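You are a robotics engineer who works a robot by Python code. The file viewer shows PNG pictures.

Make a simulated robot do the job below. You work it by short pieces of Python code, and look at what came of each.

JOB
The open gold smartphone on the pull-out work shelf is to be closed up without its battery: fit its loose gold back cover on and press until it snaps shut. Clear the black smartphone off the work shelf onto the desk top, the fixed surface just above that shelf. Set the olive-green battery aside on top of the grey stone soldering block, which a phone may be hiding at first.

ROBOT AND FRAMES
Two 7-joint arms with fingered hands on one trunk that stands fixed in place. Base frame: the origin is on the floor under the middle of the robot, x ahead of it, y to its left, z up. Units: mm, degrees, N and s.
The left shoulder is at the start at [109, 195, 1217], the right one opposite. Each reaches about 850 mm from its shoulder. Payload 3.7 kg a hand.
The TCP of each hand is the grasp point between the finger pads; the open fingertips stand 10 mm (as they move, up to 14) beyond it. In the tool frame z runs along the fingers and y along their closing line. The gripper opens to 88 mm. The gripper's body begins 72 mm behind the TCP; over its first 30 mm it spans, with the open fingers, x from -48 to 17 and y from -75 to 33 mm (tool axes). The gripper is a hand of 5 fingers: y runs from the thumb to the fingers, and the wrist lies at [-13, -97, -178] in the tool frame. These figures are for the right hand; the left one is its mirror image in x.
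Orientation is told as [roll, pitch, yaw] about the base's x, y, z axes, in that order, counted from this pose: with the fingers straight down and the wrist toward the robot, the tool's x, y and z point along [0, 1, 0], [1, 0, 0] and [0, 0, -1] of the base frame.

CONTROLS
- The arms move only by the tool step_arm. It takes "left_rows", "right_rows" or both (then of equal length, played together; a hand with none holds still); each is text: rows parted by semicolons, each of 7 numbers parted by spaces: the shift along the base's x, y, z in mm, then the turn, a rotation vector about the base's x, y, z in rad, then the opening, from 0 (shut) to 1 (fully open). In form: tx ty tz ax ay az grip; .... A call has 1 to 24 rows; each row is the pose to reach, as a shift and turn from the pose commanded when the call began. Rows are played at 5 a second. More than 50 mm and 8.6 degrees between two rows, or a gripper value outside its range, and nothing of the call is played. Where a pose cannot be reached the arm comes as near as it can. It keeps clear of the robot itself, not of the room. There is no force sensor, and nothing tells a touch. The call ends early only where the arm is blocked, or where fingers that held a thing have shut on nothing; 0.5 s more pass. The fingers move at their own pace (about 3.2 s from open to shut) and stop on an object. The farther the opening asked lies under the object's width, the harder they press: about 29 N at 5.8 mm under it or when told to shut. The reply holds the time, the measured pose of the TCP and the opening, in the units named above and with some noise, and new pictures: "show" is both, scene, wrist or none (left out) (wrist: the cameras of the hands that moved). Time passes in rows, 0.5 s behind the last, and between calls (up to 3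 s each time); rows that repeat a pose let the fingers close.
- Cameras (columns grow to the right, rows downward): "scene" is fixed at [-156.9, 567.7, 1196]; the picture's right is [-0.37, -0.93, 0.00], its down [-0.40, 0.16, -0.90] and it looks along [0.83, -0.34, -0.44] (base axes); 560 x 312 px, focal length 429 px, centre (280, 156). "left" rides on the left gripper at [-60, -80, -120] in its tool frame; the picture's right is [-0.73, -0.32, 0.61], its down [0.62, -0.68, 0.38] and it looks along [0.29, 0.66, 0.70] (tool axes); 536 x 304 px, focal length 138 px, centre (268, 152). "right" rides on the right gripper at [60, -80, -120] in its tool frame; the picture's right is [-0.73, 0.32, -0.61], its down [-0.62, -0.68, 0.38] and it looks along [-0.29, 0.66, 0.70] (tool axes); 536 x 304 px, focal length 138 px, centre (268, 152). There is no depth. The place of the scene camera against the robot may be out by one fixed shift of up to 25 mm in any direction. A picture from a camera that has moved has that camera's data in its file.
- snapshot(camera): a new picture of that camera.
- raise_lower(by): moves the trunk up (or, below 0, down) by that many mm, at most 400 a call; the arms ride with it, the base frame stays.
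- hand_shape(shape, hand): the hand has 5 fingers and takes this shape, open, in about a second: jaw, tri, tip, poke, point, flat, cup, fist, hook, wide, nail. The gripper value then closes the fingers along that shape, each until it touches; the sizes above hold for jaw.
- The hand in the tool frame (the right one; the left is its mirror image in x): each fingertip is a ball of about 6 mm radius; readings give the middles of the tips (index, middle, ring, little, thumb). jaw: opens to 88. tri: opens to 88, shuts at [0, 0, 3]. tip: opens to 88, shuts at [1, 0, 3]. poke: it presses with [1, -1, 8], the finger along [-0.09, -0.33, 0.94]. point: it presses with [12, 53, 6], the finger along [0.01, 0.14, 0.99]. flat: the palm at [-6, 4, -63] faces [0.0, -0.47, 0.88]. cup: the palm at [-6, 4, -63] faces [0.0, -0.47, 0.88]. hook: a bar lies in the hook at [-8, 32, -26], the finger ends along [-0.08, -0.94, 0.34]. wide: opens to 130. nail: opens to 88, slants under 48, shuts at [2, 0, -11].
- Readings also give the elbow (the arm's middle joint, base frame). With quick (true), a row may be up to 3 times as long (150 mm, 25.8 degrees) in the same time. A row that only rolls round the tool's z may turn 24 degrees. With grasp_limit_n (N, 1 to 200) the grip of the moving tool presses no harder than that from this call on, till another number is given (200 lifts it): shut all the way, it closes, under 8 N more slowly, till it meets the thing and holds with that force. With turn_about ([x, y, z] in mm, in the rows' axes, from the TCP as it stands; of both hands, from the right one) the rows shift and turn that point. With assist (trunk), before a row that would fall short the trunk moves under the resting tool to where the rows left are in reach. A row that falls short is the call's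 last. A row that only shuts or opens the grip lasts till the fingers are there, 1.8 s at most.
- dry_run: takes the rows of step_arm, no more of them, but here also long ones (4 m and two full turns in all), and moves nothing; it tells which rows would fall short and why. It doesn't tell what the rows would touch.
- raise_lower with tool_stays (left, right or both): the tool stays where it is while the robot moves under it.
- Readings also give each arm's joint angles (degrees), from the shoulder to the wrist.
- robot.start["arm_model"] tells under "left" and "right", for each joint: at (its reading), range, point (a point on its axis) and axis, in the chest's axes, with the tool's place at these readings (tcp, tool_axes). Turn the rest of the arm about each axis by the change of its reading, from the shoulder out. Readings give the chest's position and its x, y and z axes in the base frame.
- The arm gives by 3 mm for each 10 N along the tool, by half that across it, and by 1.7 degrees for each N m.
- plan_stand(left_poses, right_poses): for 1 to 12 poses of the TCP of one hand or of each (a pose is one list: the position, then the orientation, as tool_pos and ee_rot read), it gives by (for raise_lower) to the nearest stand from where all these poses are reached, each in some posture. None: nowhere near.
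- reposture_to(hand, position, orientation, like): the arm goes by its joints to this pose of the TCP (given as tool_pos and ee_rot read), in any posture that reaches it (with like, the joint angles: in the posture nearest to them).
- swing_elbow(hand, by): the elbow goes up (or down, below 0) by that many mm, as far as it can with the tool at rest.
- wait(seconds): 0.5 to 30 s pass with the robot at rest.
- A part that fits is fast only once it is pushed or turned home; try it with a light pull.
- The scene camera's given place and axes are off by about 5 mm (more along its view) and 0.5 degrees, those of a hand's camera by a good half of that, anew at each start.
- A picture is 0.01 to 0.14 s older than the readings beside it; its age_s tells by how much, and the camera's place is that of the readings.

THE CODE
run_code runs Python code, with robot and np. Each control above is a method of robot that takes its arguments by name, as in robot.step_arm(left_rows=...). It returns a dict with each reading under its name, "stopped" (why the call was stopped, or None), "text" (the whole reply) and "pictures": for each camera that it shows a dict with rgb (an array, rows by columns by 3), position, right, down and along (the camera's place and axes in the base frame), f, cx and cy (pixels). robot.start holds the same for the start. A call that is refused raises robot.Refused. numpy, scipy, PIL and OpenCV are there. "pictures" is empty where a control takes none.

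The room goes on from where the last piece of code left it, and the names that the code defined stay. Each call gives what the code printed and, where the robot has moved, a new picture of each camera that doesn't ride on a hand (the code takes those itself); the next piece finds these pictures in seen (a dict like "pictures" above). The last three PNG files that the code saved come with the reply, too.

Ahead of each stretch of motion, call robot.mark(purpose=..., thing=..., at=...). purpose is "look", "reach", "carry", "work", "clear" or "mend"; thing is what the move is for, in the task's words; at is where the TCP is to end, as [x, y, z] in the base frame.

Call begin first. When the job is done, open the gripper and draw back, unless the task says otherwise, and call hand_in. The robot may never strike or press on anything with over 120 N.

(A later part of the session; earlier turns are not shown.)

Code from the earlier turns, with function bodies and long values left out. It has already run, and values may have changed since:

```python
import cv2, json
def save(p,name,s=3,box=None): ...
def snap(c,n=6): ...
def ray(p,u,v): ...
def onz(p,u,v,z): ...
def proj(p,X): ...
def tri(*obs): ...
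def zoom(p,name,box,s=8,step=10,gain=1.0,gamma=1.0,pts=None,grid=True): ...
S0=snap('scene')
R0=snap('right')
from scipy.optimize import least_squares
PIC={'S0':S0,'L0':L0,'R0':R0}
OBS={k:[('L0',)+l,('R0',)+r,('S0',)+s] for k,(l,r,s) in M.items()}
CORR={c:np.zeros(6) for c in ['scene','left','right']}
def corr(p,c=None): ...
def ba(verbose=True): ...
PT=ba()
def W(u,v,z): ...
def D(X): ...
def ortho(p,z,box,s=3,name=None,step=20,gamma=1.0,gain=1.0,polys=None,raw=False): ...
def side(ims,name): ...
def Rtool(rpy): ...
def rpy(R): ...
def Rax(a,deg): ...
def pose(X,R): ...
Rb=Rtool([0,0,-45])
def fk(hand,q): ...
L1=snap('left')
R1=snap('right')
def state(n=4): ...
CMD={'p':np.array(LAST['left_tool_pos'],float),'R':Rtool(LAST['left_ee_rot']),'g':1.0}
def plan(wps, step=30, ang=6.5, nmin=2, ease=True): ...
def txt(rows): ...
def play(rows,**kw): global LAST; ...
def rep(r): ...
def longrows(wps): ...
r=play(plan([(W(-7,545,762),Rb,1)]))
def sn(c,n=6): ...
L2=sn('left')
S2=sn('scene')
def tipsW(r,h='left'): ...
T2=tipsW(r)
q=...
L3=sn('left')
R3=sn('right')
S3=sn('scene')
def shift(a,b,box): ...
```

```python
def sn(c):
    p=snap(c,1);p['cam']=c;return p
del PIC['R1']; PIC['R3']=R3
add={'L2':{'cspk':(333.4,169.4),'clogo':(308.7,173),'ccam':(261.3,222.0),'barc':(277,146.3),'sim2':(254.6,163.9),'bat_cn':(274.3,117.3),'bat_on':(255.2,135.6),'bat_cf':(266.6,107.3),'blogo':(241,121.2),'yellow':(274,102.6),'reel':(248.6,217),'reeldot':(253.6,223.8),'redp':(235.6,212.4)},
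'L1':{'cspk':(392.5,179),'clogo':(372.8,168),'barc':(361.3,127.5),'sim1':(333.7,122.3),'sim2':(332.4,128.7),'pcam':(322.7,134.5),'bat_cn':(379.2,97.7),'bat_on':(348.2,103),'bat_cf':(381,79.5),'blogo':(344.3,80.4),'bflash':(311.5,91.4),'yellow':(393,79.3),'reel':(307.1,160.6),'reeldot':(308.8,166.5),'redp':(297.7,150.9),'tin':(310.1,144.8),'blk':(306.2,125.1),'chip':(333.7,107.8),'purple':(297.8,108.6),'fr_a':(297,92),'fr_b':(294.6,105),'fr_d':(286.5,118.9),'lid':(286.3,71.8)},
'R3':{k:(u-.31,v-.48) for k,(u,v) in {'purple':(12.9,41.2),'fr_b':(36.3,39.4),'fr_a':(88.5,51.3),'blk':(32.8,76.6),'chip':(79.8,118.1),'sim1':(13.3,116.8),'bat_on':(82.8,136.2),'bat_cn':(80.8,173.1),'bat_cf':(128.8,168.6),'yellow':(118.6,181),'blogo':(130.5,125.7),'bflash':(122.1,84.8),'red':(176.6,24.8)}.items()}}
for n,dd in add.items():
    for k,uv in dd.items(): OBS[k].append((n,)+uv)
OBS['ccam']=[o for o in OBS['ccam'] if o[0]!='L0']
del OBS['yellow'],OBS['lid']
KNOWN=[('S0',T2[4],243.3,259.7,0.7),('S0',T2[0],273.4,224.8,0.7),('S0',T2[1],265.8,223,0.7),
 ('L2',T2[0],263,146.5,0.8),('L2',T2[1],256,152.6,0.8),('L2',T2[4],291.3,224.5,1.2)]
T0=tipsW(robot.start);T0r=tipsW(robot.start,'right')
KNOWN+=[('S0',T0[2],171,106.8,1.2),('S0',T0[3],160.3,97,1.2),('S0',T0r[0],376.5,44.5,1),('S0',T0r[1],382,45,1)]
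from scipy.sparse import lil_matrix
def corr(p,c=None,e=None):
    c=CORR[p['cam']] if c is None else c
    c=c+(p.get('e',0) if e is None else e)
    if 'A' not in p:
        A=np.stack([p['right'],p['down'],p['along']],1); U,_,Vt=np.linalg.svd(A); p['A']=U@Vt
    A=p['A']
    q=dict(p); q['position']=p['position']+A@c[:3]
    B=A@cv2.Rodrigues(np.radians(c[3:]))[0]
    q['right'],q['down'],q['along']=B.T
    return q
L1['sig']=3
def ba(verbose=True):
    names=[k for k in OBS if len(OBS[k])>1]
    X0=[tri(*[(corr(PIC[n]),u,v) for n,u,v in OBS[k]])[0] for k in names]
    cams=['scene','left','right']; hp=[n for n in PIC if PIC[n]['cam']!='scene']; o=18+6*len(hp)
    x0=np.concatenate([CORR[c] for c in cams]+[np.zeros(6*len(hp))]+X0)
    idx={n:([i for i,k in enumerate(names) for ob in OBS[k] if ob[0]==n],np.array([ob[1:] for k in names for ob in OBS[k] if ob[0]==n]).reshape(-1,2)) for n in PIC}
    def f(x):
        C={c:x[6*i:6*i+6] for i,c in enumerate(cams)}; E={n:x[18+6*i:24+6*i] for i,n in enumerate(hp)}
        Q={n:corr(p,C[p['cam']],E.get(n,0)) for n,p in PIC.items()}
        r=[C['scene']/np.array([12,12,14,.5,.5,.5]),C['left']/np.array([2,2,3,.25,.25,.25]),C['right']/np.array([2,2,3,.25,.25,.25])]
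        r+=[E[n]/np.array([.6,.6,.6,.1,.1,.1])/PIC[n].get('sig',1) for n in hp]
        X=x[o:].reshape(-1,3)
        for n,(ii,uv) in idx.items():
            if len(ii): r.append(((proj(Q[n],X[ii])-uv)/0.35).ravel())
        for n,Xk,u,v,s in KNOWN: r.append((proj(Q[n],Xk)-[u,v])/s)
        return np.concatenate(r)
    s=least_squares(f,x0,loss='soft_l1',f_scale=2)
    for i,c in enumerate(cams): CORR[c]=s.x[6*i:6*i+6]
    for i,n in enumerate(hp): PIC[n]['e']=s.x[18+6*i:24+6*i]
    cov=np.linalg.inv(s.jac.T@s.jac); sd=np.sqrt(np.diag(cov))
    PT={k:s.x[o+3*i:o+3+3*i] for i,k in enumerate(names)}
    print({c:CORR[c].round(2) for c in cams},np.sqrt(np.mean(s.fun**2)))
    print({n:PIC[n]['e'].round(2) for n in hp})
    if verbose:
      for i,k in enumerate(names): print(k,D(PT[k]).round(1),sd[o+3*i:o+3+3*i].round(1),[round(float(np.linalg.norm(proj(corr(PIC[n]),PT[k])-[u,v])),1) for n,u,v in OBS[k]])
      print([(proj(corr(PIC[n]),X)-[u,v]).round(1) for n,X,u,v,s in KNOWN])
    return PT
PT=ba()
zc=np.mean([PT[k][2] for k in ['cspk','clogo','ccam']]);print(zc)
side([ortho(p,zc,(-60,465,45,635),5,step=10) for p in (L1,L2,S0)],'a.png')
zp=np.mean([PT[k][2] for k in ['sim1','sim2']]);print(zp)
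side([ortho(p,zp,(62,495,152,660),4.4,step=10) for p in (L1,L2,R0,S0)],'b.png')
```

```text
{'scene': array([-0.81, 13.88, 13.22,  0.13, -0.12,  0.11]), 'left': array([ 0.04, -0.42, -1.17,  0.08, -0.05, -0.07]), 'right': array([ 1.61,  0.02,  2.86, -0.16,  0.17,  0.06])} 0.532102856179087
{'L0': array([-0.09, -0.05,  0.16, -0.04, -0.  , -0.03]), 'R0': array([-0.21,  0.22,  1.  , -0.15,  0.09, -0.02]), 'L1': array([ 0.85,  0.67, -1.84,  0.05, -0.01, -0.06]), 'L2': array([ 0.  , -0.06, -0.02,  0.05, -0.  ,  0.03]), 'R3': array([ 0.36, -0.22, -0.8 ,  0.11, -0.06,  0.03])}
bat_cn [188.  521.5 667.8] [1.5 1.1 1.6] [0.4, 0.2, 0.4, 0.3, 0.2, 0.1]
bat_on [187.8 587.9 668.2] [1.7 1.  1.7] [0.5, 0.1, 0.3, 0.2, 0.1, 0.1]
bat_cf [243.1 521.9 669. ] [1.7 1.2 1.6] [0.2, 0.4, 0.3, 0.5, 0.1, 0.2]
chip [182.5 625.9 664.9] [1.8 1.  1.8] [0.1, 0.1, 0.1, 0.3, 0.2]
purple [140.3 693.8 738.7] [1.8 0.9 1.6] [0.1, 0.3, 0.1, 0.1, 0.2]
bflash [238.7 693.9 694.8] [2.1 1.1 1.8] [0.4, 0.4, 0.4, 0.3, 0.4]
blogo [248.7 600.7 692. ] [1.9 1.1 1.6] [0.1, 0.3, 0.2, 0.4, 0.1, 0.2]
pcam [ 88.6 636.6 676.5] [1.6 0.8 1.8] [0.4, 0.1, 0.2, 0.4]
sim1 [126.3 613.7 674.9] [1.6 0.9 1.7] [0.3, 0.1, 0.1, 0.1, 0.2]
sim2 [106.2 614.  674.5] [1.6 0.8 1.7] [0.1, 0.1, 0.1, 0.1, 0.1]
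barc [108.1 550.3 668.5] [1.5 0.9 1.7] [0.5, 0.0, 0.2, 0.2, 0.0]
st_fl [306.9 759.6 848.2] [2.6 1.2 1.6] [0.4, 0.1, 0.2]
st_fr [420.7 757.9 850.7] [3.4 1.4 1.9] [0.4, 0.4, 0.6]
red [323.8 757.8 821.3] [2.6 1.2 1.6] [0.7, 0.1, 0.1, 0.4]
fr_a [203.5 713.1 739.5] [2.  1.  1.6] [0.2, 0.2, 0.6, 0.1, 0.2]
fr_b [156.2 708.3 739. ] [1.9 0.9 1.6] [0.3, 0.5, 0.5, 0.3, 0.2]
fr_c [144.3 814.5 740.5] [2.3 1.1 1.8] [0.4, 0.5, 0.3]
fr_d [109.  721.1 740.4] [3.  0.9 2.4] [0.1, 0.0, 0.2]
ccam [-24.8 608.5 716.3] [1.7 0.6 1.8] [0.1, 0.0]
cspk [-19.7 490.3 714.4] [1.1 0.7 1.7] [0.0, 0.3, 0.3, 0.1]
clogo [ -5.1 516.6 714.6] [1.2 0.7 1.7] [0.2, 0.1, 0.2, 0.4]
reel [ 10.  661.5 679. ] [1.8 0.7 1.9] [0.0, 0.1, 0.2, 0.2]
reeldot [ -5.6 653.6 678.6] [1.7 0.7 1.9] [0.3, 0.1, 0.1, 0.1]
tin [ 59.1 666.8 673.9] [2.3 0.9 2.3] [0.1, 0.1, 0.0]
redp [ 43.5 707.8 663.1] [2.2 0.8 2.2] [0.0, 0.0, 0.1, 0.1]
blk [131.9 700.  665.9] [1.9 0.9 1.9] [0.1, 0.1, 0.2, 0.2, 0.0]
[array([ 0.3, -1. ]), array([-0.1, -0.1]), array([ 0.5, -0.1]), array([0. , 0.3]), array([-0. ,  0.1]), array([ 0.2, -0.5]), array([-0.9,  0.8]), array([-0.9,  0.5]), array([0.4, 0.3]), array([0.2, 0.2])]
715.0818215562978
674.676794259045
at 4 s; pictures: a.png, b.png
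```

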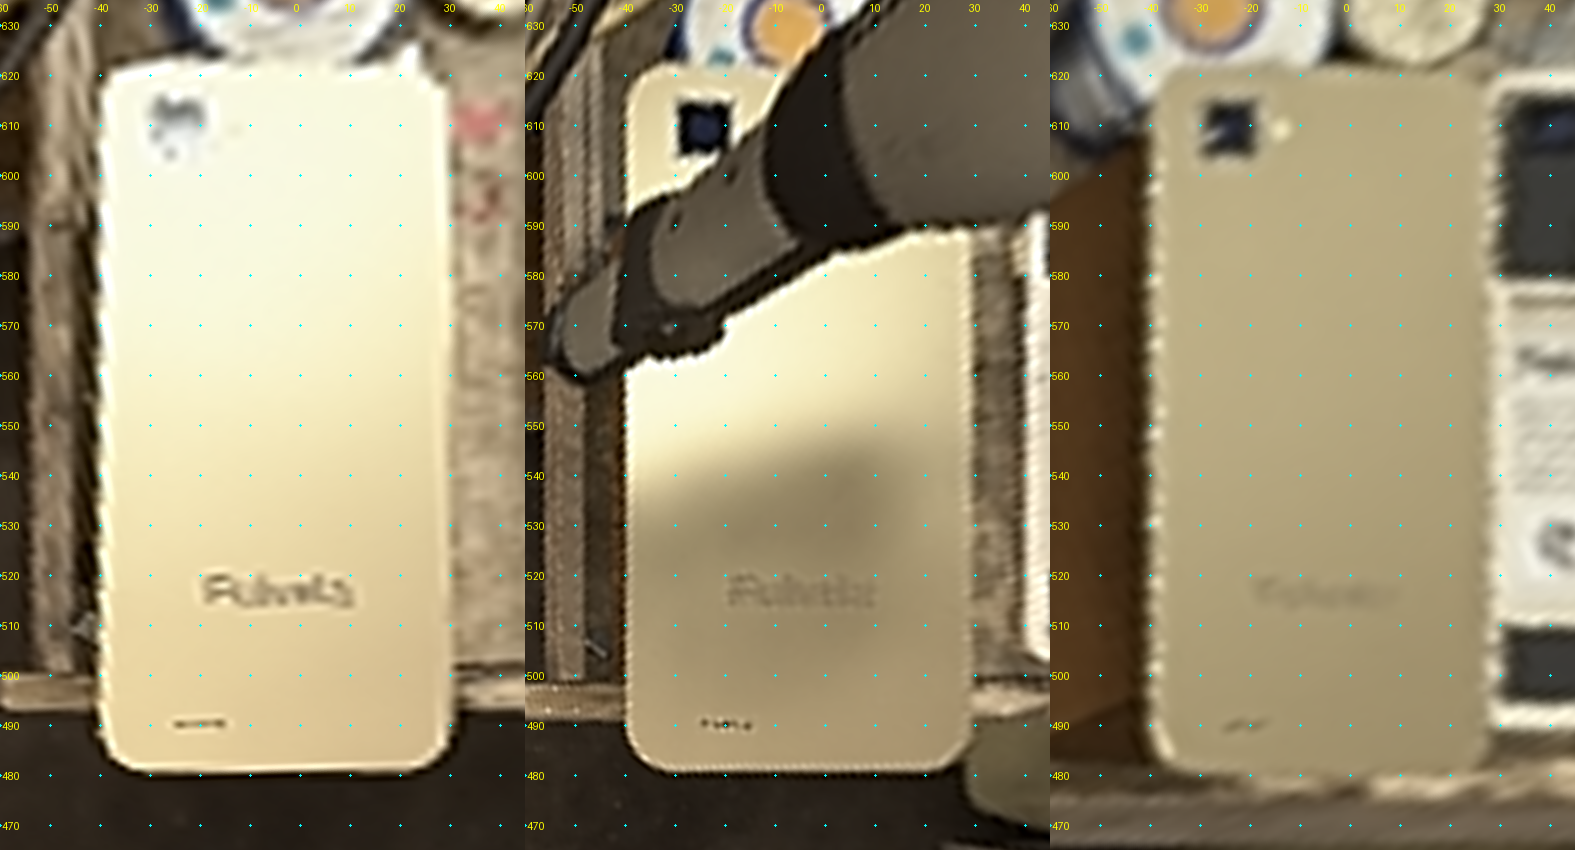

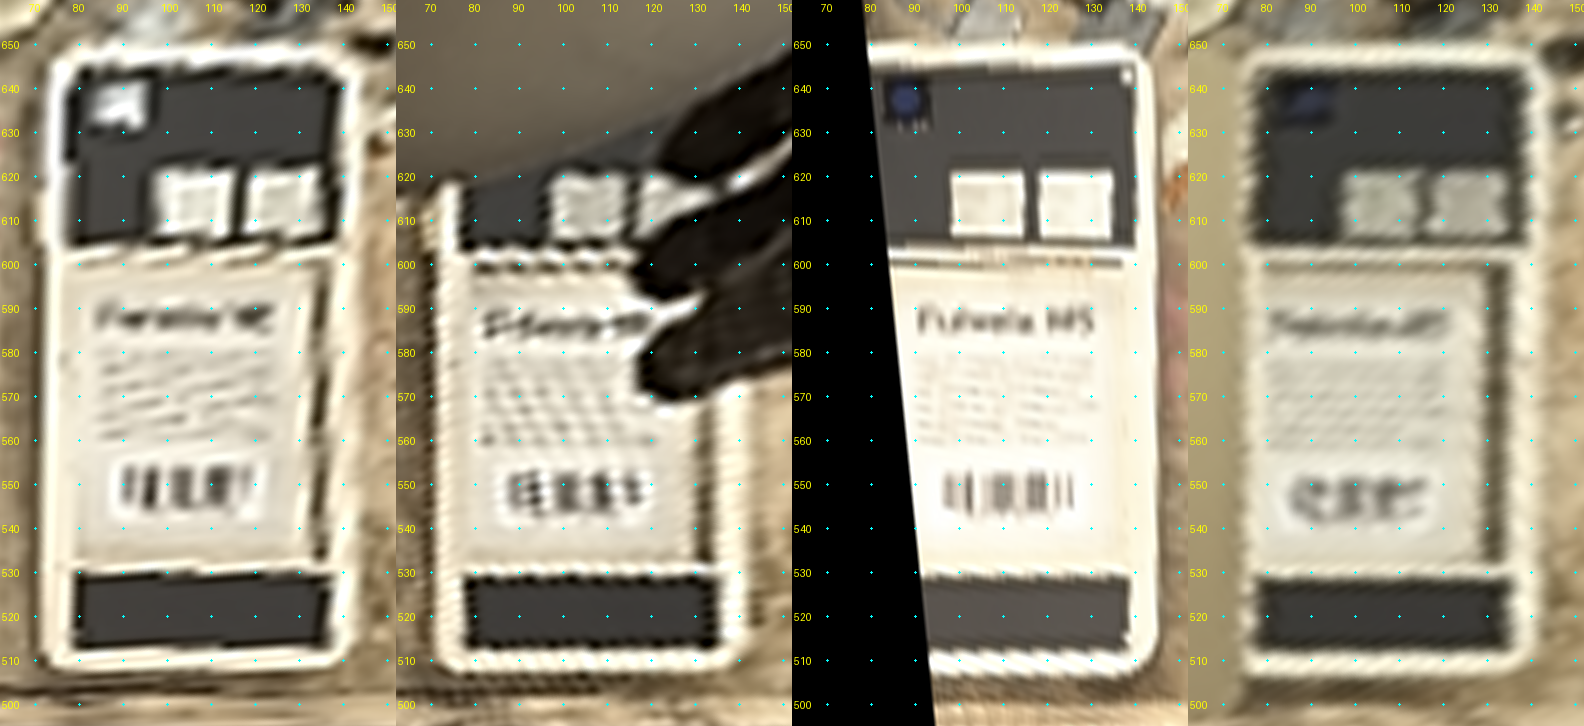

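```python
CMD['p']=CMD['p']+W(0.4,1.1,-2.3);CMD['R']=Rtool([.15,.1,-44.85])
robot.mark(purpose='reach',thing='gold back cover',at=[float(x) for x in W(-5.3,550,717.5).round()])
r=play(plan([(W(-5.3,550,738),Rb,0.93),(W(-5.3,550,717.5),Rb,0.88)],step=13))
L4=sn('left');S4=sn('scene');T4=tipsW(r);print(D(T4).round(1))
zoom(corr(L4),'l.png',(240,90,390,250),8,pts=list(T4)+[PT[k] for k in ['cspk','clogo','ccam']])
zoom(corr(S4),'s.png',(200,210,320,312),12,pts=list(T4))
```

```text
t 5.4 stop None uvz [ -6.5 550.  718.2] cmd [ -5.3 550.  717.5] rot [0.0, 0.2, -45.2] cmd [  0.   0. -45.] w 76.6
  q [40.9, 104.5, -73.9, 119.6, 13.7, 9.7, 40.9] elbow [-238.  505. 1167.] tips [[-4.7, 44.9, 2.3], [8.9, 45.2, 3.4], [23.6, 44.7, 0.5], [35.8, 45.2, -14.0], [0.3, -44.3, 3.1]]
[[ 38.4 545.1 715.7]
 [ 38.7 558.7 714.6]
 [ 38.3 573.4 717.5]
 [ 38.9 585.6 732. ]
 [-50.8 550.4 715.3]]
at 5 s; pictures: scene, l.png, s.png
```

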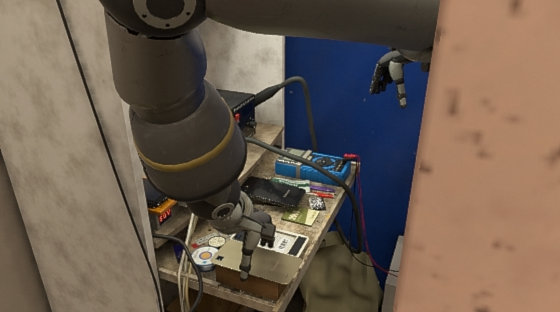

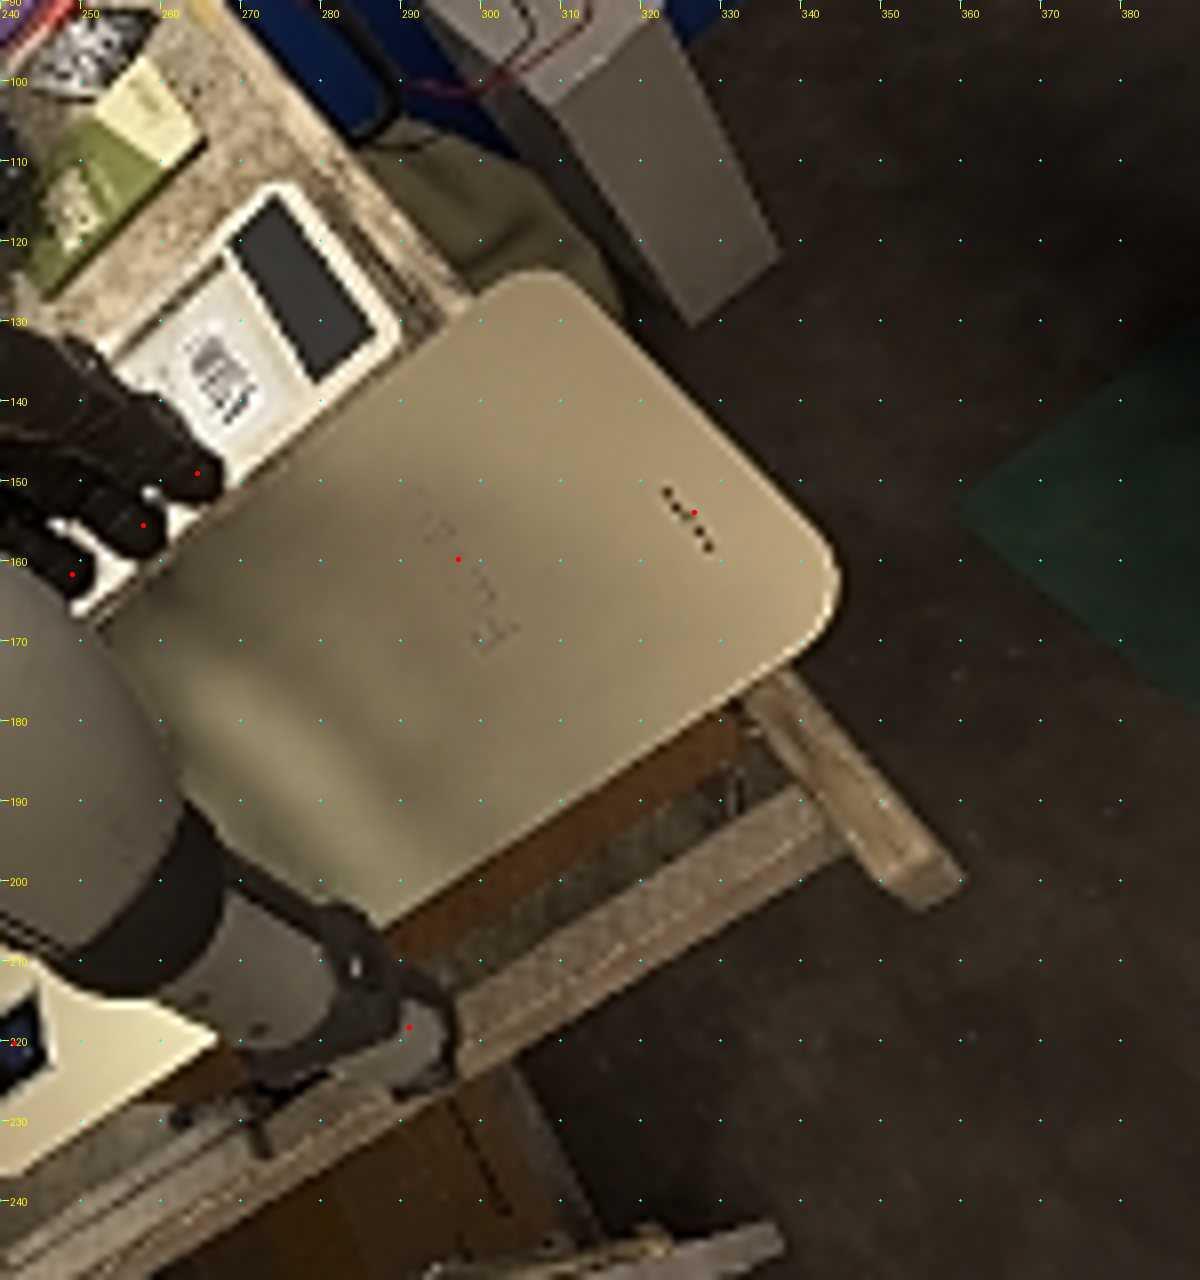

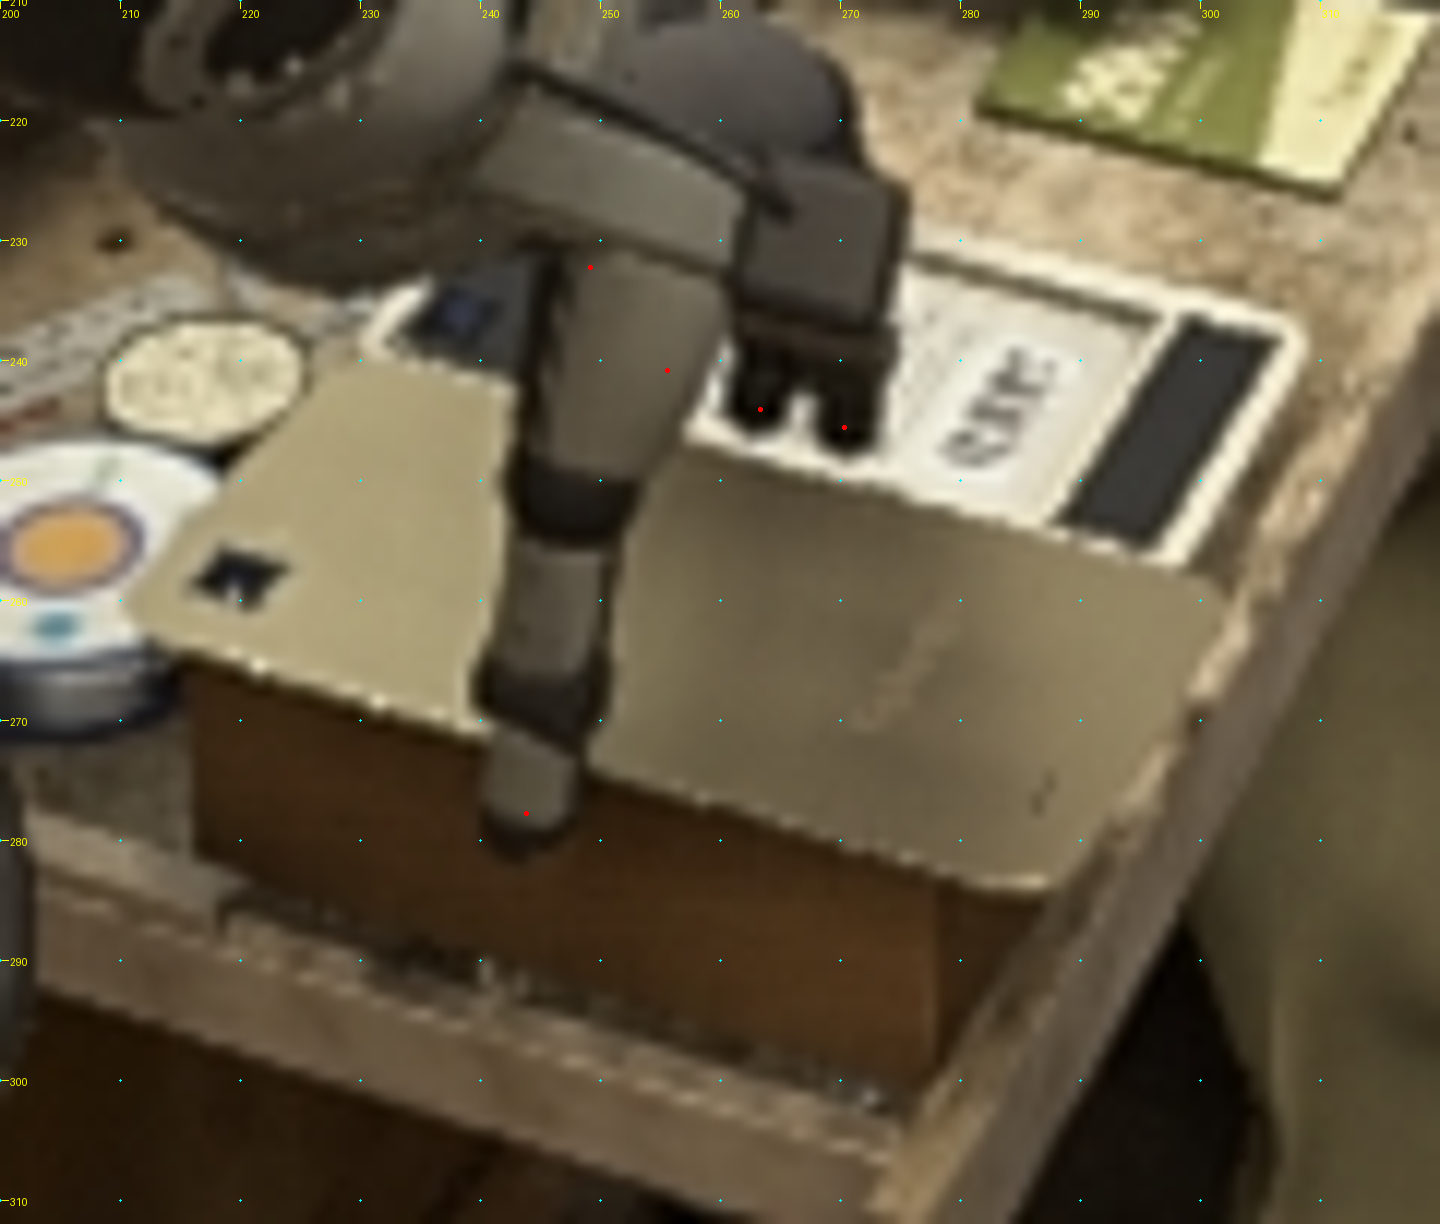

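```python
PIC['L4']=L4
for k,uv in {'cspk':(326.0,154.7),'barc':(267.7,137.2),'bat_cn':(265.3,107.3),'bat_on':(245.2,127),'bat_cf':(258.3,97)}.items(): OBS[k].append(('L4',)+uv)
OBS['pk1']=[('L4',274.3,114.0),('L2',283.8,125.6),('L1',382.2,113.8),('S0',307.3,238.2),('R0',51.5,194.3),('R3',18.3,182)]
OBS['pk2']=[('L4',268.3,119.7),('L2',278.3,130.7),('L1',373,114.9),('S0',298.6,235.8),('R0',52.7,186),('R3',19.7,170.5)]
OBS['pk3']=[('L4',279.6,138),('L2',289.7,148.8),('L1',370.6,136.7),('S0',287.7,253.6)]
OBS['pk4']=[('L4',287.3,131.6),('L2',296.4,143),('L1',380.8,136.6),('S0',295.9,255.8)]
KNOWN+=[('S0',T4[4],243.7,277.6,0.7),('S0',T4[0],270.6,245,0.5),('S0',T4[1],263.2,243.3,0.5)]
PT=ba()
print(D(L4['position']))
zc=np.mean([PT[k][2] for k in ['cspk','clogo','ccam']]);print(zc)
side([ortho(p,zc,(-60,465,50,635),6,step=10) for p in (L4,S4)],'a.png')
```

```text
{'scene': array([ 0.16, 13.83, 11.84,  0.1 , -0.19,  0.15]), 'left': array([ 0.35, -0.58, -1.25,  0.09, -0.12, -0.1 ]), 'right': array([ 2.89,  0.21,  3.51, -0.13,  0.18,  0.05])} 0.5655334169306373
{'L0': array([-0.06, -0.04,  0.21, -0.05, -0.  , -0.02]), 'R0': array([-0.21,  0.19,  1.09, -0.12,  0.08, -0.02]), 'L1': array([ 0.83,  0.6 , -1.49,  0.01,  0.01, -0.03]), 'L2': array([-0.08,  0.09,  0.45,  0.  ,  0.03,  0.02]), 'R3': array([ 0.45, -0.17, -0.84,  0.09, -0.05,  0.02]), 'L4': array([ 0.09, -0.18, -0.58,  0.06, -0.05, -0.02])}
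bat_cn [189.1 522.  666. ] [1.5 1.  1.4] [0.4, 0.2, 0.4, 0.5, 0.2, 0.3, 0.2]
bat_on [189.  588.5 666.6] [1.6 0.9 1.5] [0.5, 0.2, 0.3, 0.3, 0.1, 0.1, 0.2]
bat_cf [244.5 522.4 666.9] [1.6 1.1 1.4] [0.3, 0.4, 0.4, 0.5, 0.1, 0.3, 0.4]
chip [183.6 626.7 663.3] [1.7 0.9 1.6] [0.0, 0.1, 0.1, 0.3, 0.1]
purple [141.2 694.7 737.5] [1.7 0.8 1.4] [0.1, 0.2, 0.1, 0.1, 0.1]
bflash [240.1 695.  693.3] [2.  1.  1.7] [0.4, 0.4, 0.4, 0.3, 0.3]
blogo [250.1 601.4 690.5] [1.8 1.  1.5] [0.1, 0.3, 0.2, 0.2, 0.1, 0.2]
pcam [ 89.3 637.4 675. ] [1.5 0.8 1.6] [0.4, 0.1, 0.2, 0.4]
sim1 [127.2 614.3 673.3] [1.5 0.8 1.5] [0.2, 0.0, 0.1, 0.1, 0.1]
sim2 [107.1 614.7 673.1] [1.5 0.8 1.5] [0.1, 0.2, 0.1, 0.1, 0.1]
barc [109.  550.7 666.6] [1.4 0.8 1.5] [0.5, 0.0, 0.2, 0.4, 0.1, 0.5]
st_fl [308.4 760.8 847.4] [2.5 1.2 1.5] [0.4, 0.2, 0.2]
st_fr [422.7 759.3 849.9] [3.2 1.4 1.8] [0.4, 0.4, 0.6]
red [325.4 759.2 820.5] [2.5 1.2 1.5] [0.7, 0.1, 0.2, 0.3]
fr_a [204.7 714.2 738.3] [1.9 0.9 1.5] [0.2, 0.2, 0.6, 0.1, 0.2]
fr_b [157.2 709.3 737.8] [1.8 0.9 1.5] [0.3, 0.4, 0.5, 0.3, 0.2]
fr_c [145.2 815.9 739.4] [2.2 1.1 1.7] [0.4, 0.5, 0.3]
fr_d [109.8 722.1 739.2] [2.9 0.9 2.3] [0.2, 0.0, 0.2]
ccam [-24.4 609.1 715.1] [1.7 0.6 1.7] [0.1, 0.1]
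cspk [-19.  490.5 713.2] [1.  0.7 1.5] [0.1, 0.3, 0.3, 0.2, 0.3]
clogo [ -4.5 516.9 713.2] [1.2 0.6 1.6] [0.2, 0.1, 0.2, 0.4]
reel [ 10.4 662.4 677.7] [1.7 0.7 1.8] [0.0, 0.1, 0.1, 0.2]
reeldot [ -5.2 654.4 677.3] [1.6 0.6 1.8] [0.3, 0.1, 0.2, 0.1]
tin [ 59.8 667.7 672.4] [2.2 0.8 2.2] [0.1, 0.1, 0.0]
redp [ 44.  708.9 661.7] [2.1 0.8 2.1] [0.0, 0.0, 0.1, 0.0]
blk [132.8 701.  664.3] [1.8 0.9 1.7] [0.1, 0.1, 0.2, 0.2, 0.1]
pk1 [139.5 513.8 671.2] [1.3 0.9 1.4] [0.3, 0.1, 0.3, 0.7, 0.4, 0.3]
pk2 [139.2 530.2 671.4] [1.4 0.9 1.4] [0.3, 0.2, 0.4, 0.2, 0.3, 0.2]
pk3 [ 81.2 530.3 670.4] [1.9 1.1 2.2] [0.1, 0.5, 0.2, 0.2]
pk4 [ 80.1 513.  671.5] [1.7 1.1 2.1] [0.2, 0.1, 0.4, 0.2]
[array([ 0.3, -1.4]), array([-0.1, -0.4]), array([ 0.5, -0.4]), array([-0.1,  0.2]), array([-0.1,  0. ]), array([ 0.1, -0.4]), array([-0.9,  0.8]), array([-0.8,  0.6]), array([0.2, 0.2]), array([0. , 0.1]), array([ 0.2, -0.2]), array([-0.2,  0.3]), array([0.2, 0.5])]
[-84.92352442 492.35845174 837.6       ]
713.8313598944704
at 5 s; pictures: a.png
```

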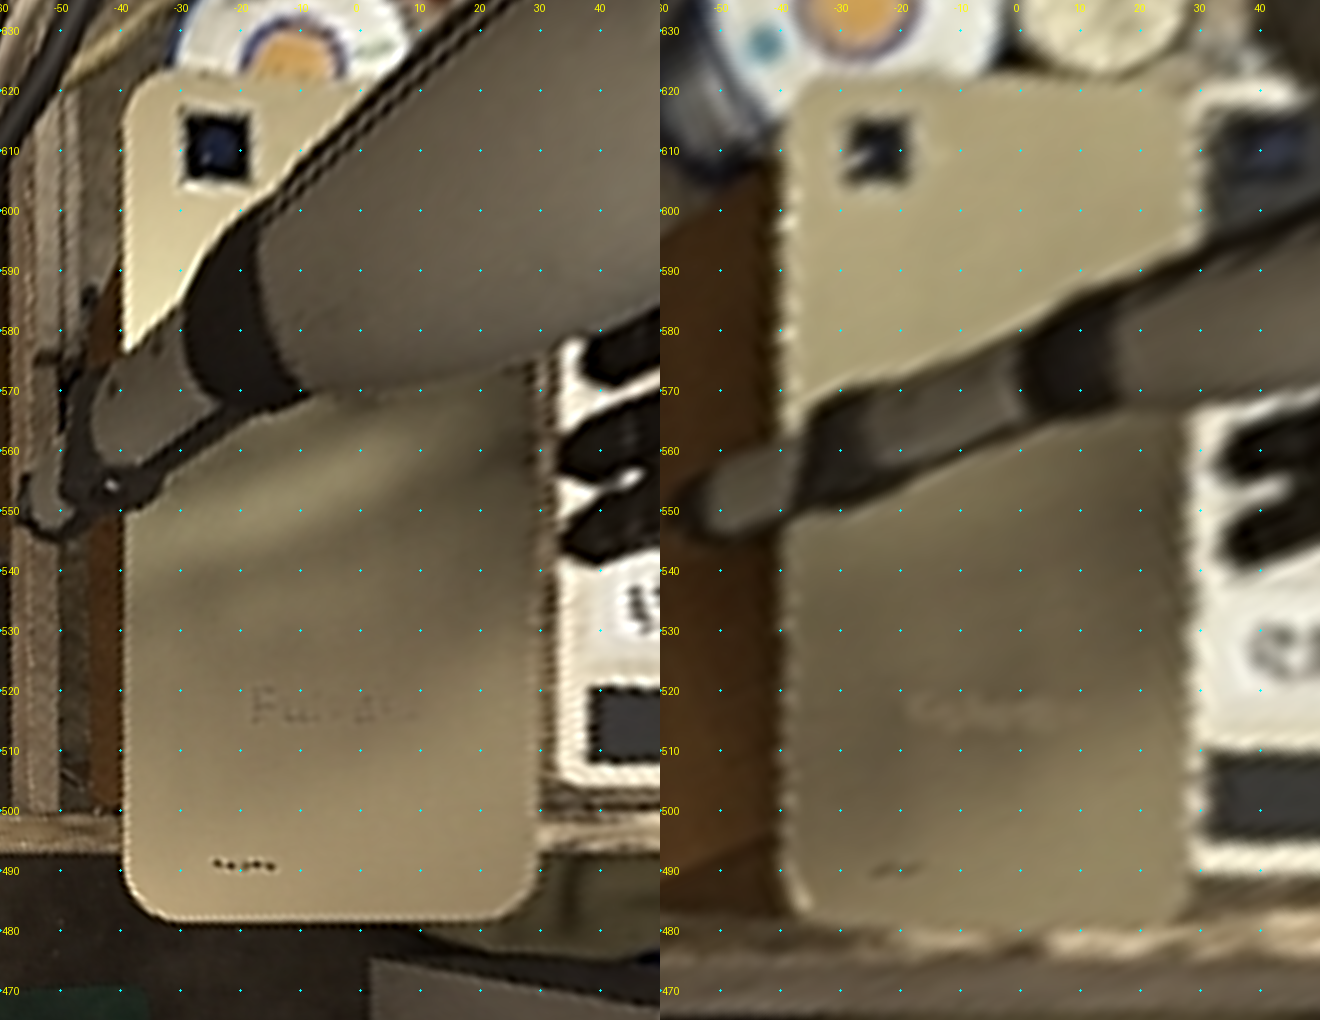

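```python
d=W(-4.9,550,714.4)-CMD['p']
r=play(np.array([np.r_[d,0,0,0,0.88],np.r_[d,0,0,0,0.66]]),grasp_limit_n=10)
L5=sn('left');S5=sn('scene');T5=tipsW(r);print(D(T5).round(1),D(L5['position']))
zoom(corr(L5),'l.png',(220,90,370,250),8,pts=list(T5))
side([ortho(p,713.4,(-60,465,50,635),6,step=10) for p in (L5,S5)],'a.png')
```

```text
t 7.1 stop stopped in row 2 (left hand): the held thing left the tool; the commanded pose is now the measured one uvz [ -4.6 549.4 714.5] cmd [ -4.9 550.  714.4] rot [0.0, 0.2, -45.2] cmd [  0.   0. -45.] w 57.0
  q [41.3, 104.0, -74.5, 119.5, 13.8, 9.5, 40.5] elbow [-237.  506. 1164.] tips [[-5.8, 35.6, 4.6], [9.2, 34.1, 3.0], [23.4, 34.1, 0.6], [37.2, 36.5, -10.6], [0.7, -33.1, 3.5]]
time_s: 7.1
left_tool_pos: [385.2, 391.7, 714.5]
left_ee_rot: [0.0, 0.2, -45.2]
left_width: 57.0
left_shape: jaw
left_fingertips: [[-5.8, 35.6, 4.6], [9.2, 34.1, 3.0], [23.4, 34.1, 0.6], [37.2, 36.5, -10.6], [0.7, -33.1, 3.5]]
left_joint angles: [41.3, 104.0, -74.5, 119.5, 13.8, 9.5, 40.5]
left_elbow: [190.1, 525.3, 1164.3]
right_tool_pos: [550.8, 43.5, 901.2]
right_ee_rot: [0.0, 0.1, -0.1]
right_width: 87.8
right_shape: jaw
right_fingertips: [[5.1, 48.5, 1.2], [-8.7, 49.6, 3.3], [-23.4, 50.3, 0.3], [-35.8, 47.6, -17.0], [0.5, -49.7, 0.6]]
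right_joint angles: [108.9, 18.3, -87.1, 125.6, -134.7, 104.4, -79.7]
right_elbow: [516.8, -271.3, 1055.1]
left joints allow a turn about the tool's z of: [250.0, -10.0]
trunk travel left (down, up): [-137.0, 279.0]
chest position: [176.6, 0.8, 1121.2]
chest axes: [[0.8722, 0.0, -0.4891], [0.0, 1.0, 0.0], [0.4891, 0.0, 0.8722]]
stopped in row 2 (left hand): the held thing left the tool; the commanded pose is now the measured one
[[ 31.  543.4 709.8]
 [ 29.5 558.4 711.4]
 [ 29.6 572.6 713.8]
 [ 32.1 586.4 725. ]
 [-37.7 550.2 711.1]] [-85.91347391 490.37855275 834.5       ]
at 7 s; pictures: scene, l.png, a.png
```

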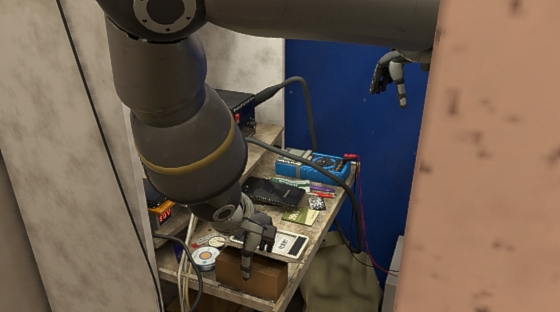

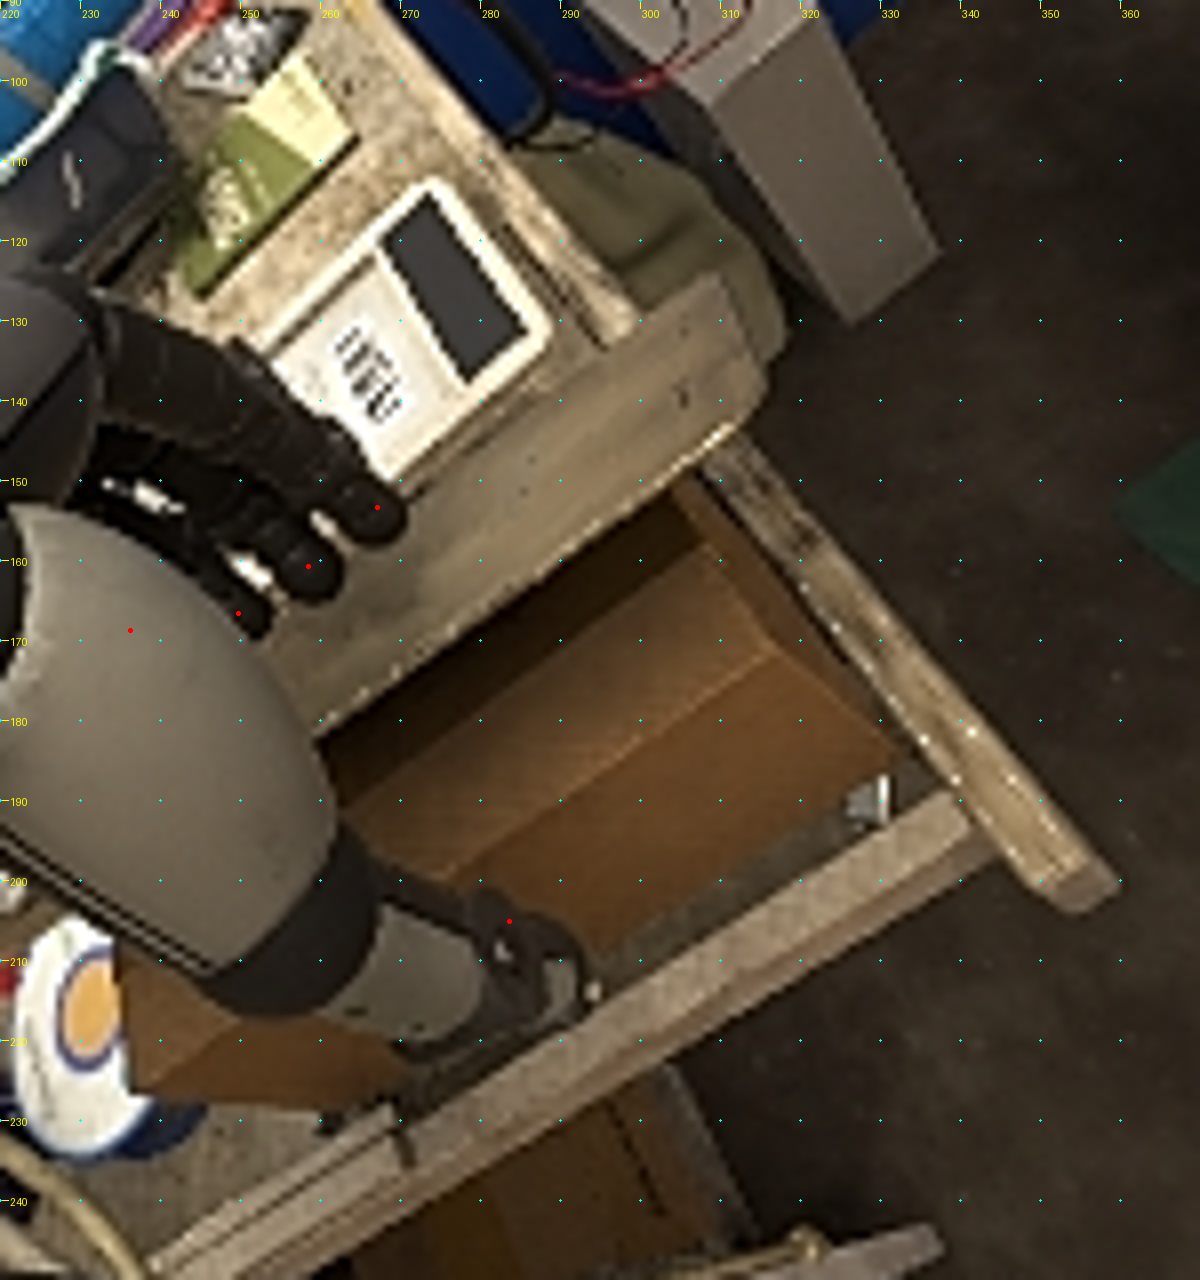

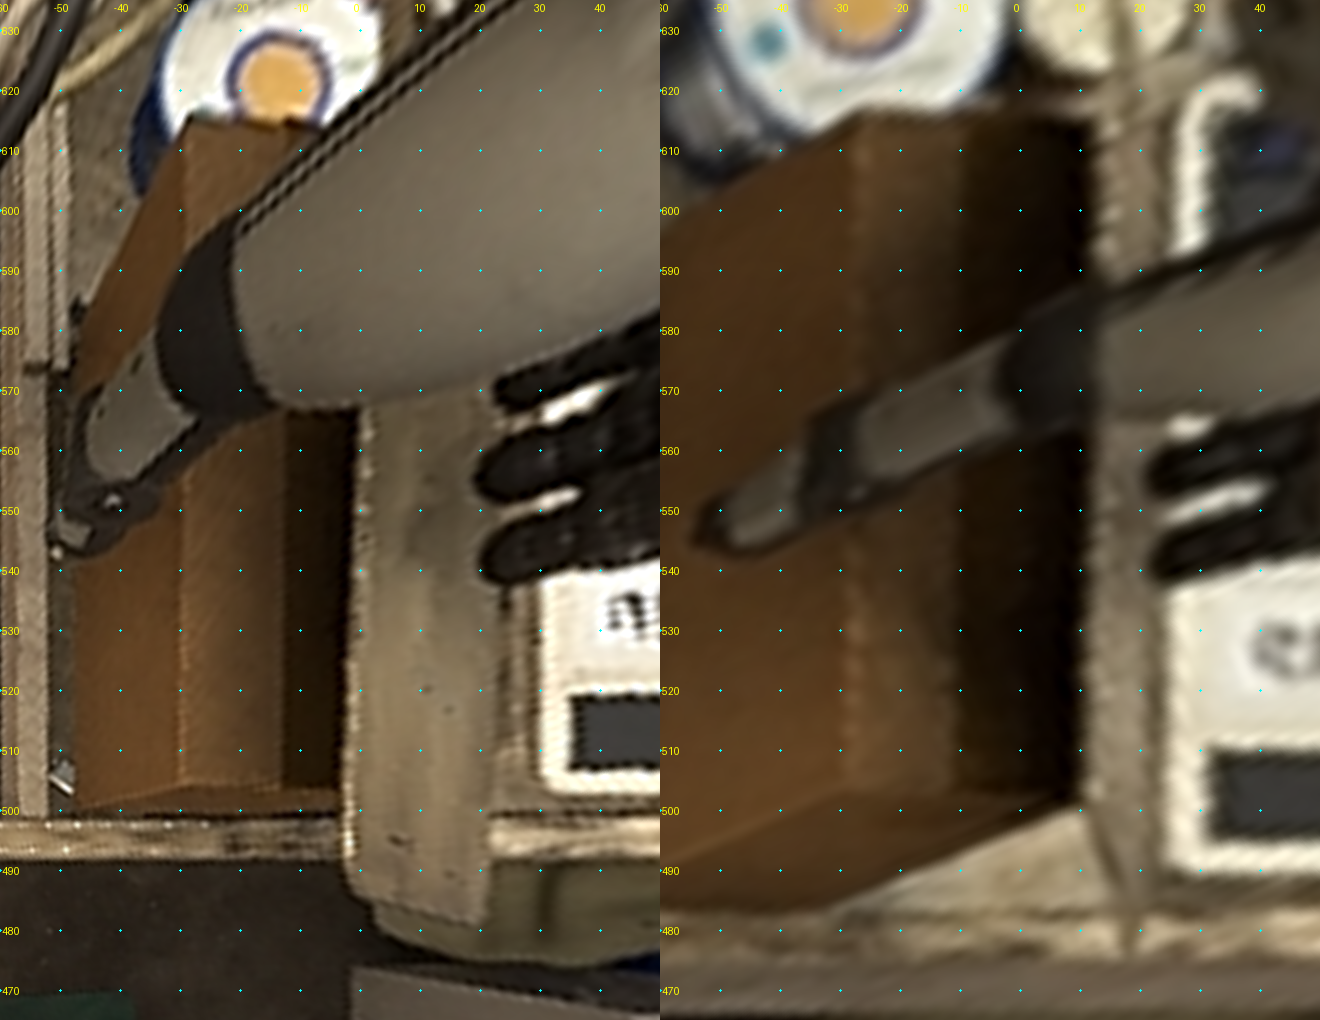

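```python
CMD['p']=np.array(r['left_tool_pos']);CMD['R']=Rtool(r['left_ee_rot'])
L6=sn('left');S6=sn('scene');R6=sn('right')
print(np.abs(L6['rgb']-L5['rgb']).mean(),np.abs(S6['rgb']-S5['rgb']).mean())
zoom(corr(L6),'l.png',(170,90,370,260),7,gamma=0.7,pts=list(T5))
zoom(corr(S6),'s.png',(200,205,320,312),12,gamma=0.7,pts=list(T5))
cl=D(corr(L6)['position']);cs=D(corr(S6)['position'])
def inter(uL,uS,z=713.4):
    a=(uL-cl[0])/(z-cl[2]);b=(uS-cs[0])/(z-cs[2]);dz=(uS-uL)/(a-b);return uL+a*dz,z+dz
print(inter(-1.5,12),inter(22,24))
```

```text
9.13184488740508 0.7980540293040294
(np.float64(-23.781555675151285), np.float64(745.3924858791535)) (np.float64(15.030152435219872), np.float64(721.2391077955944))
at 7 s; pictures: l.png, s.png
```

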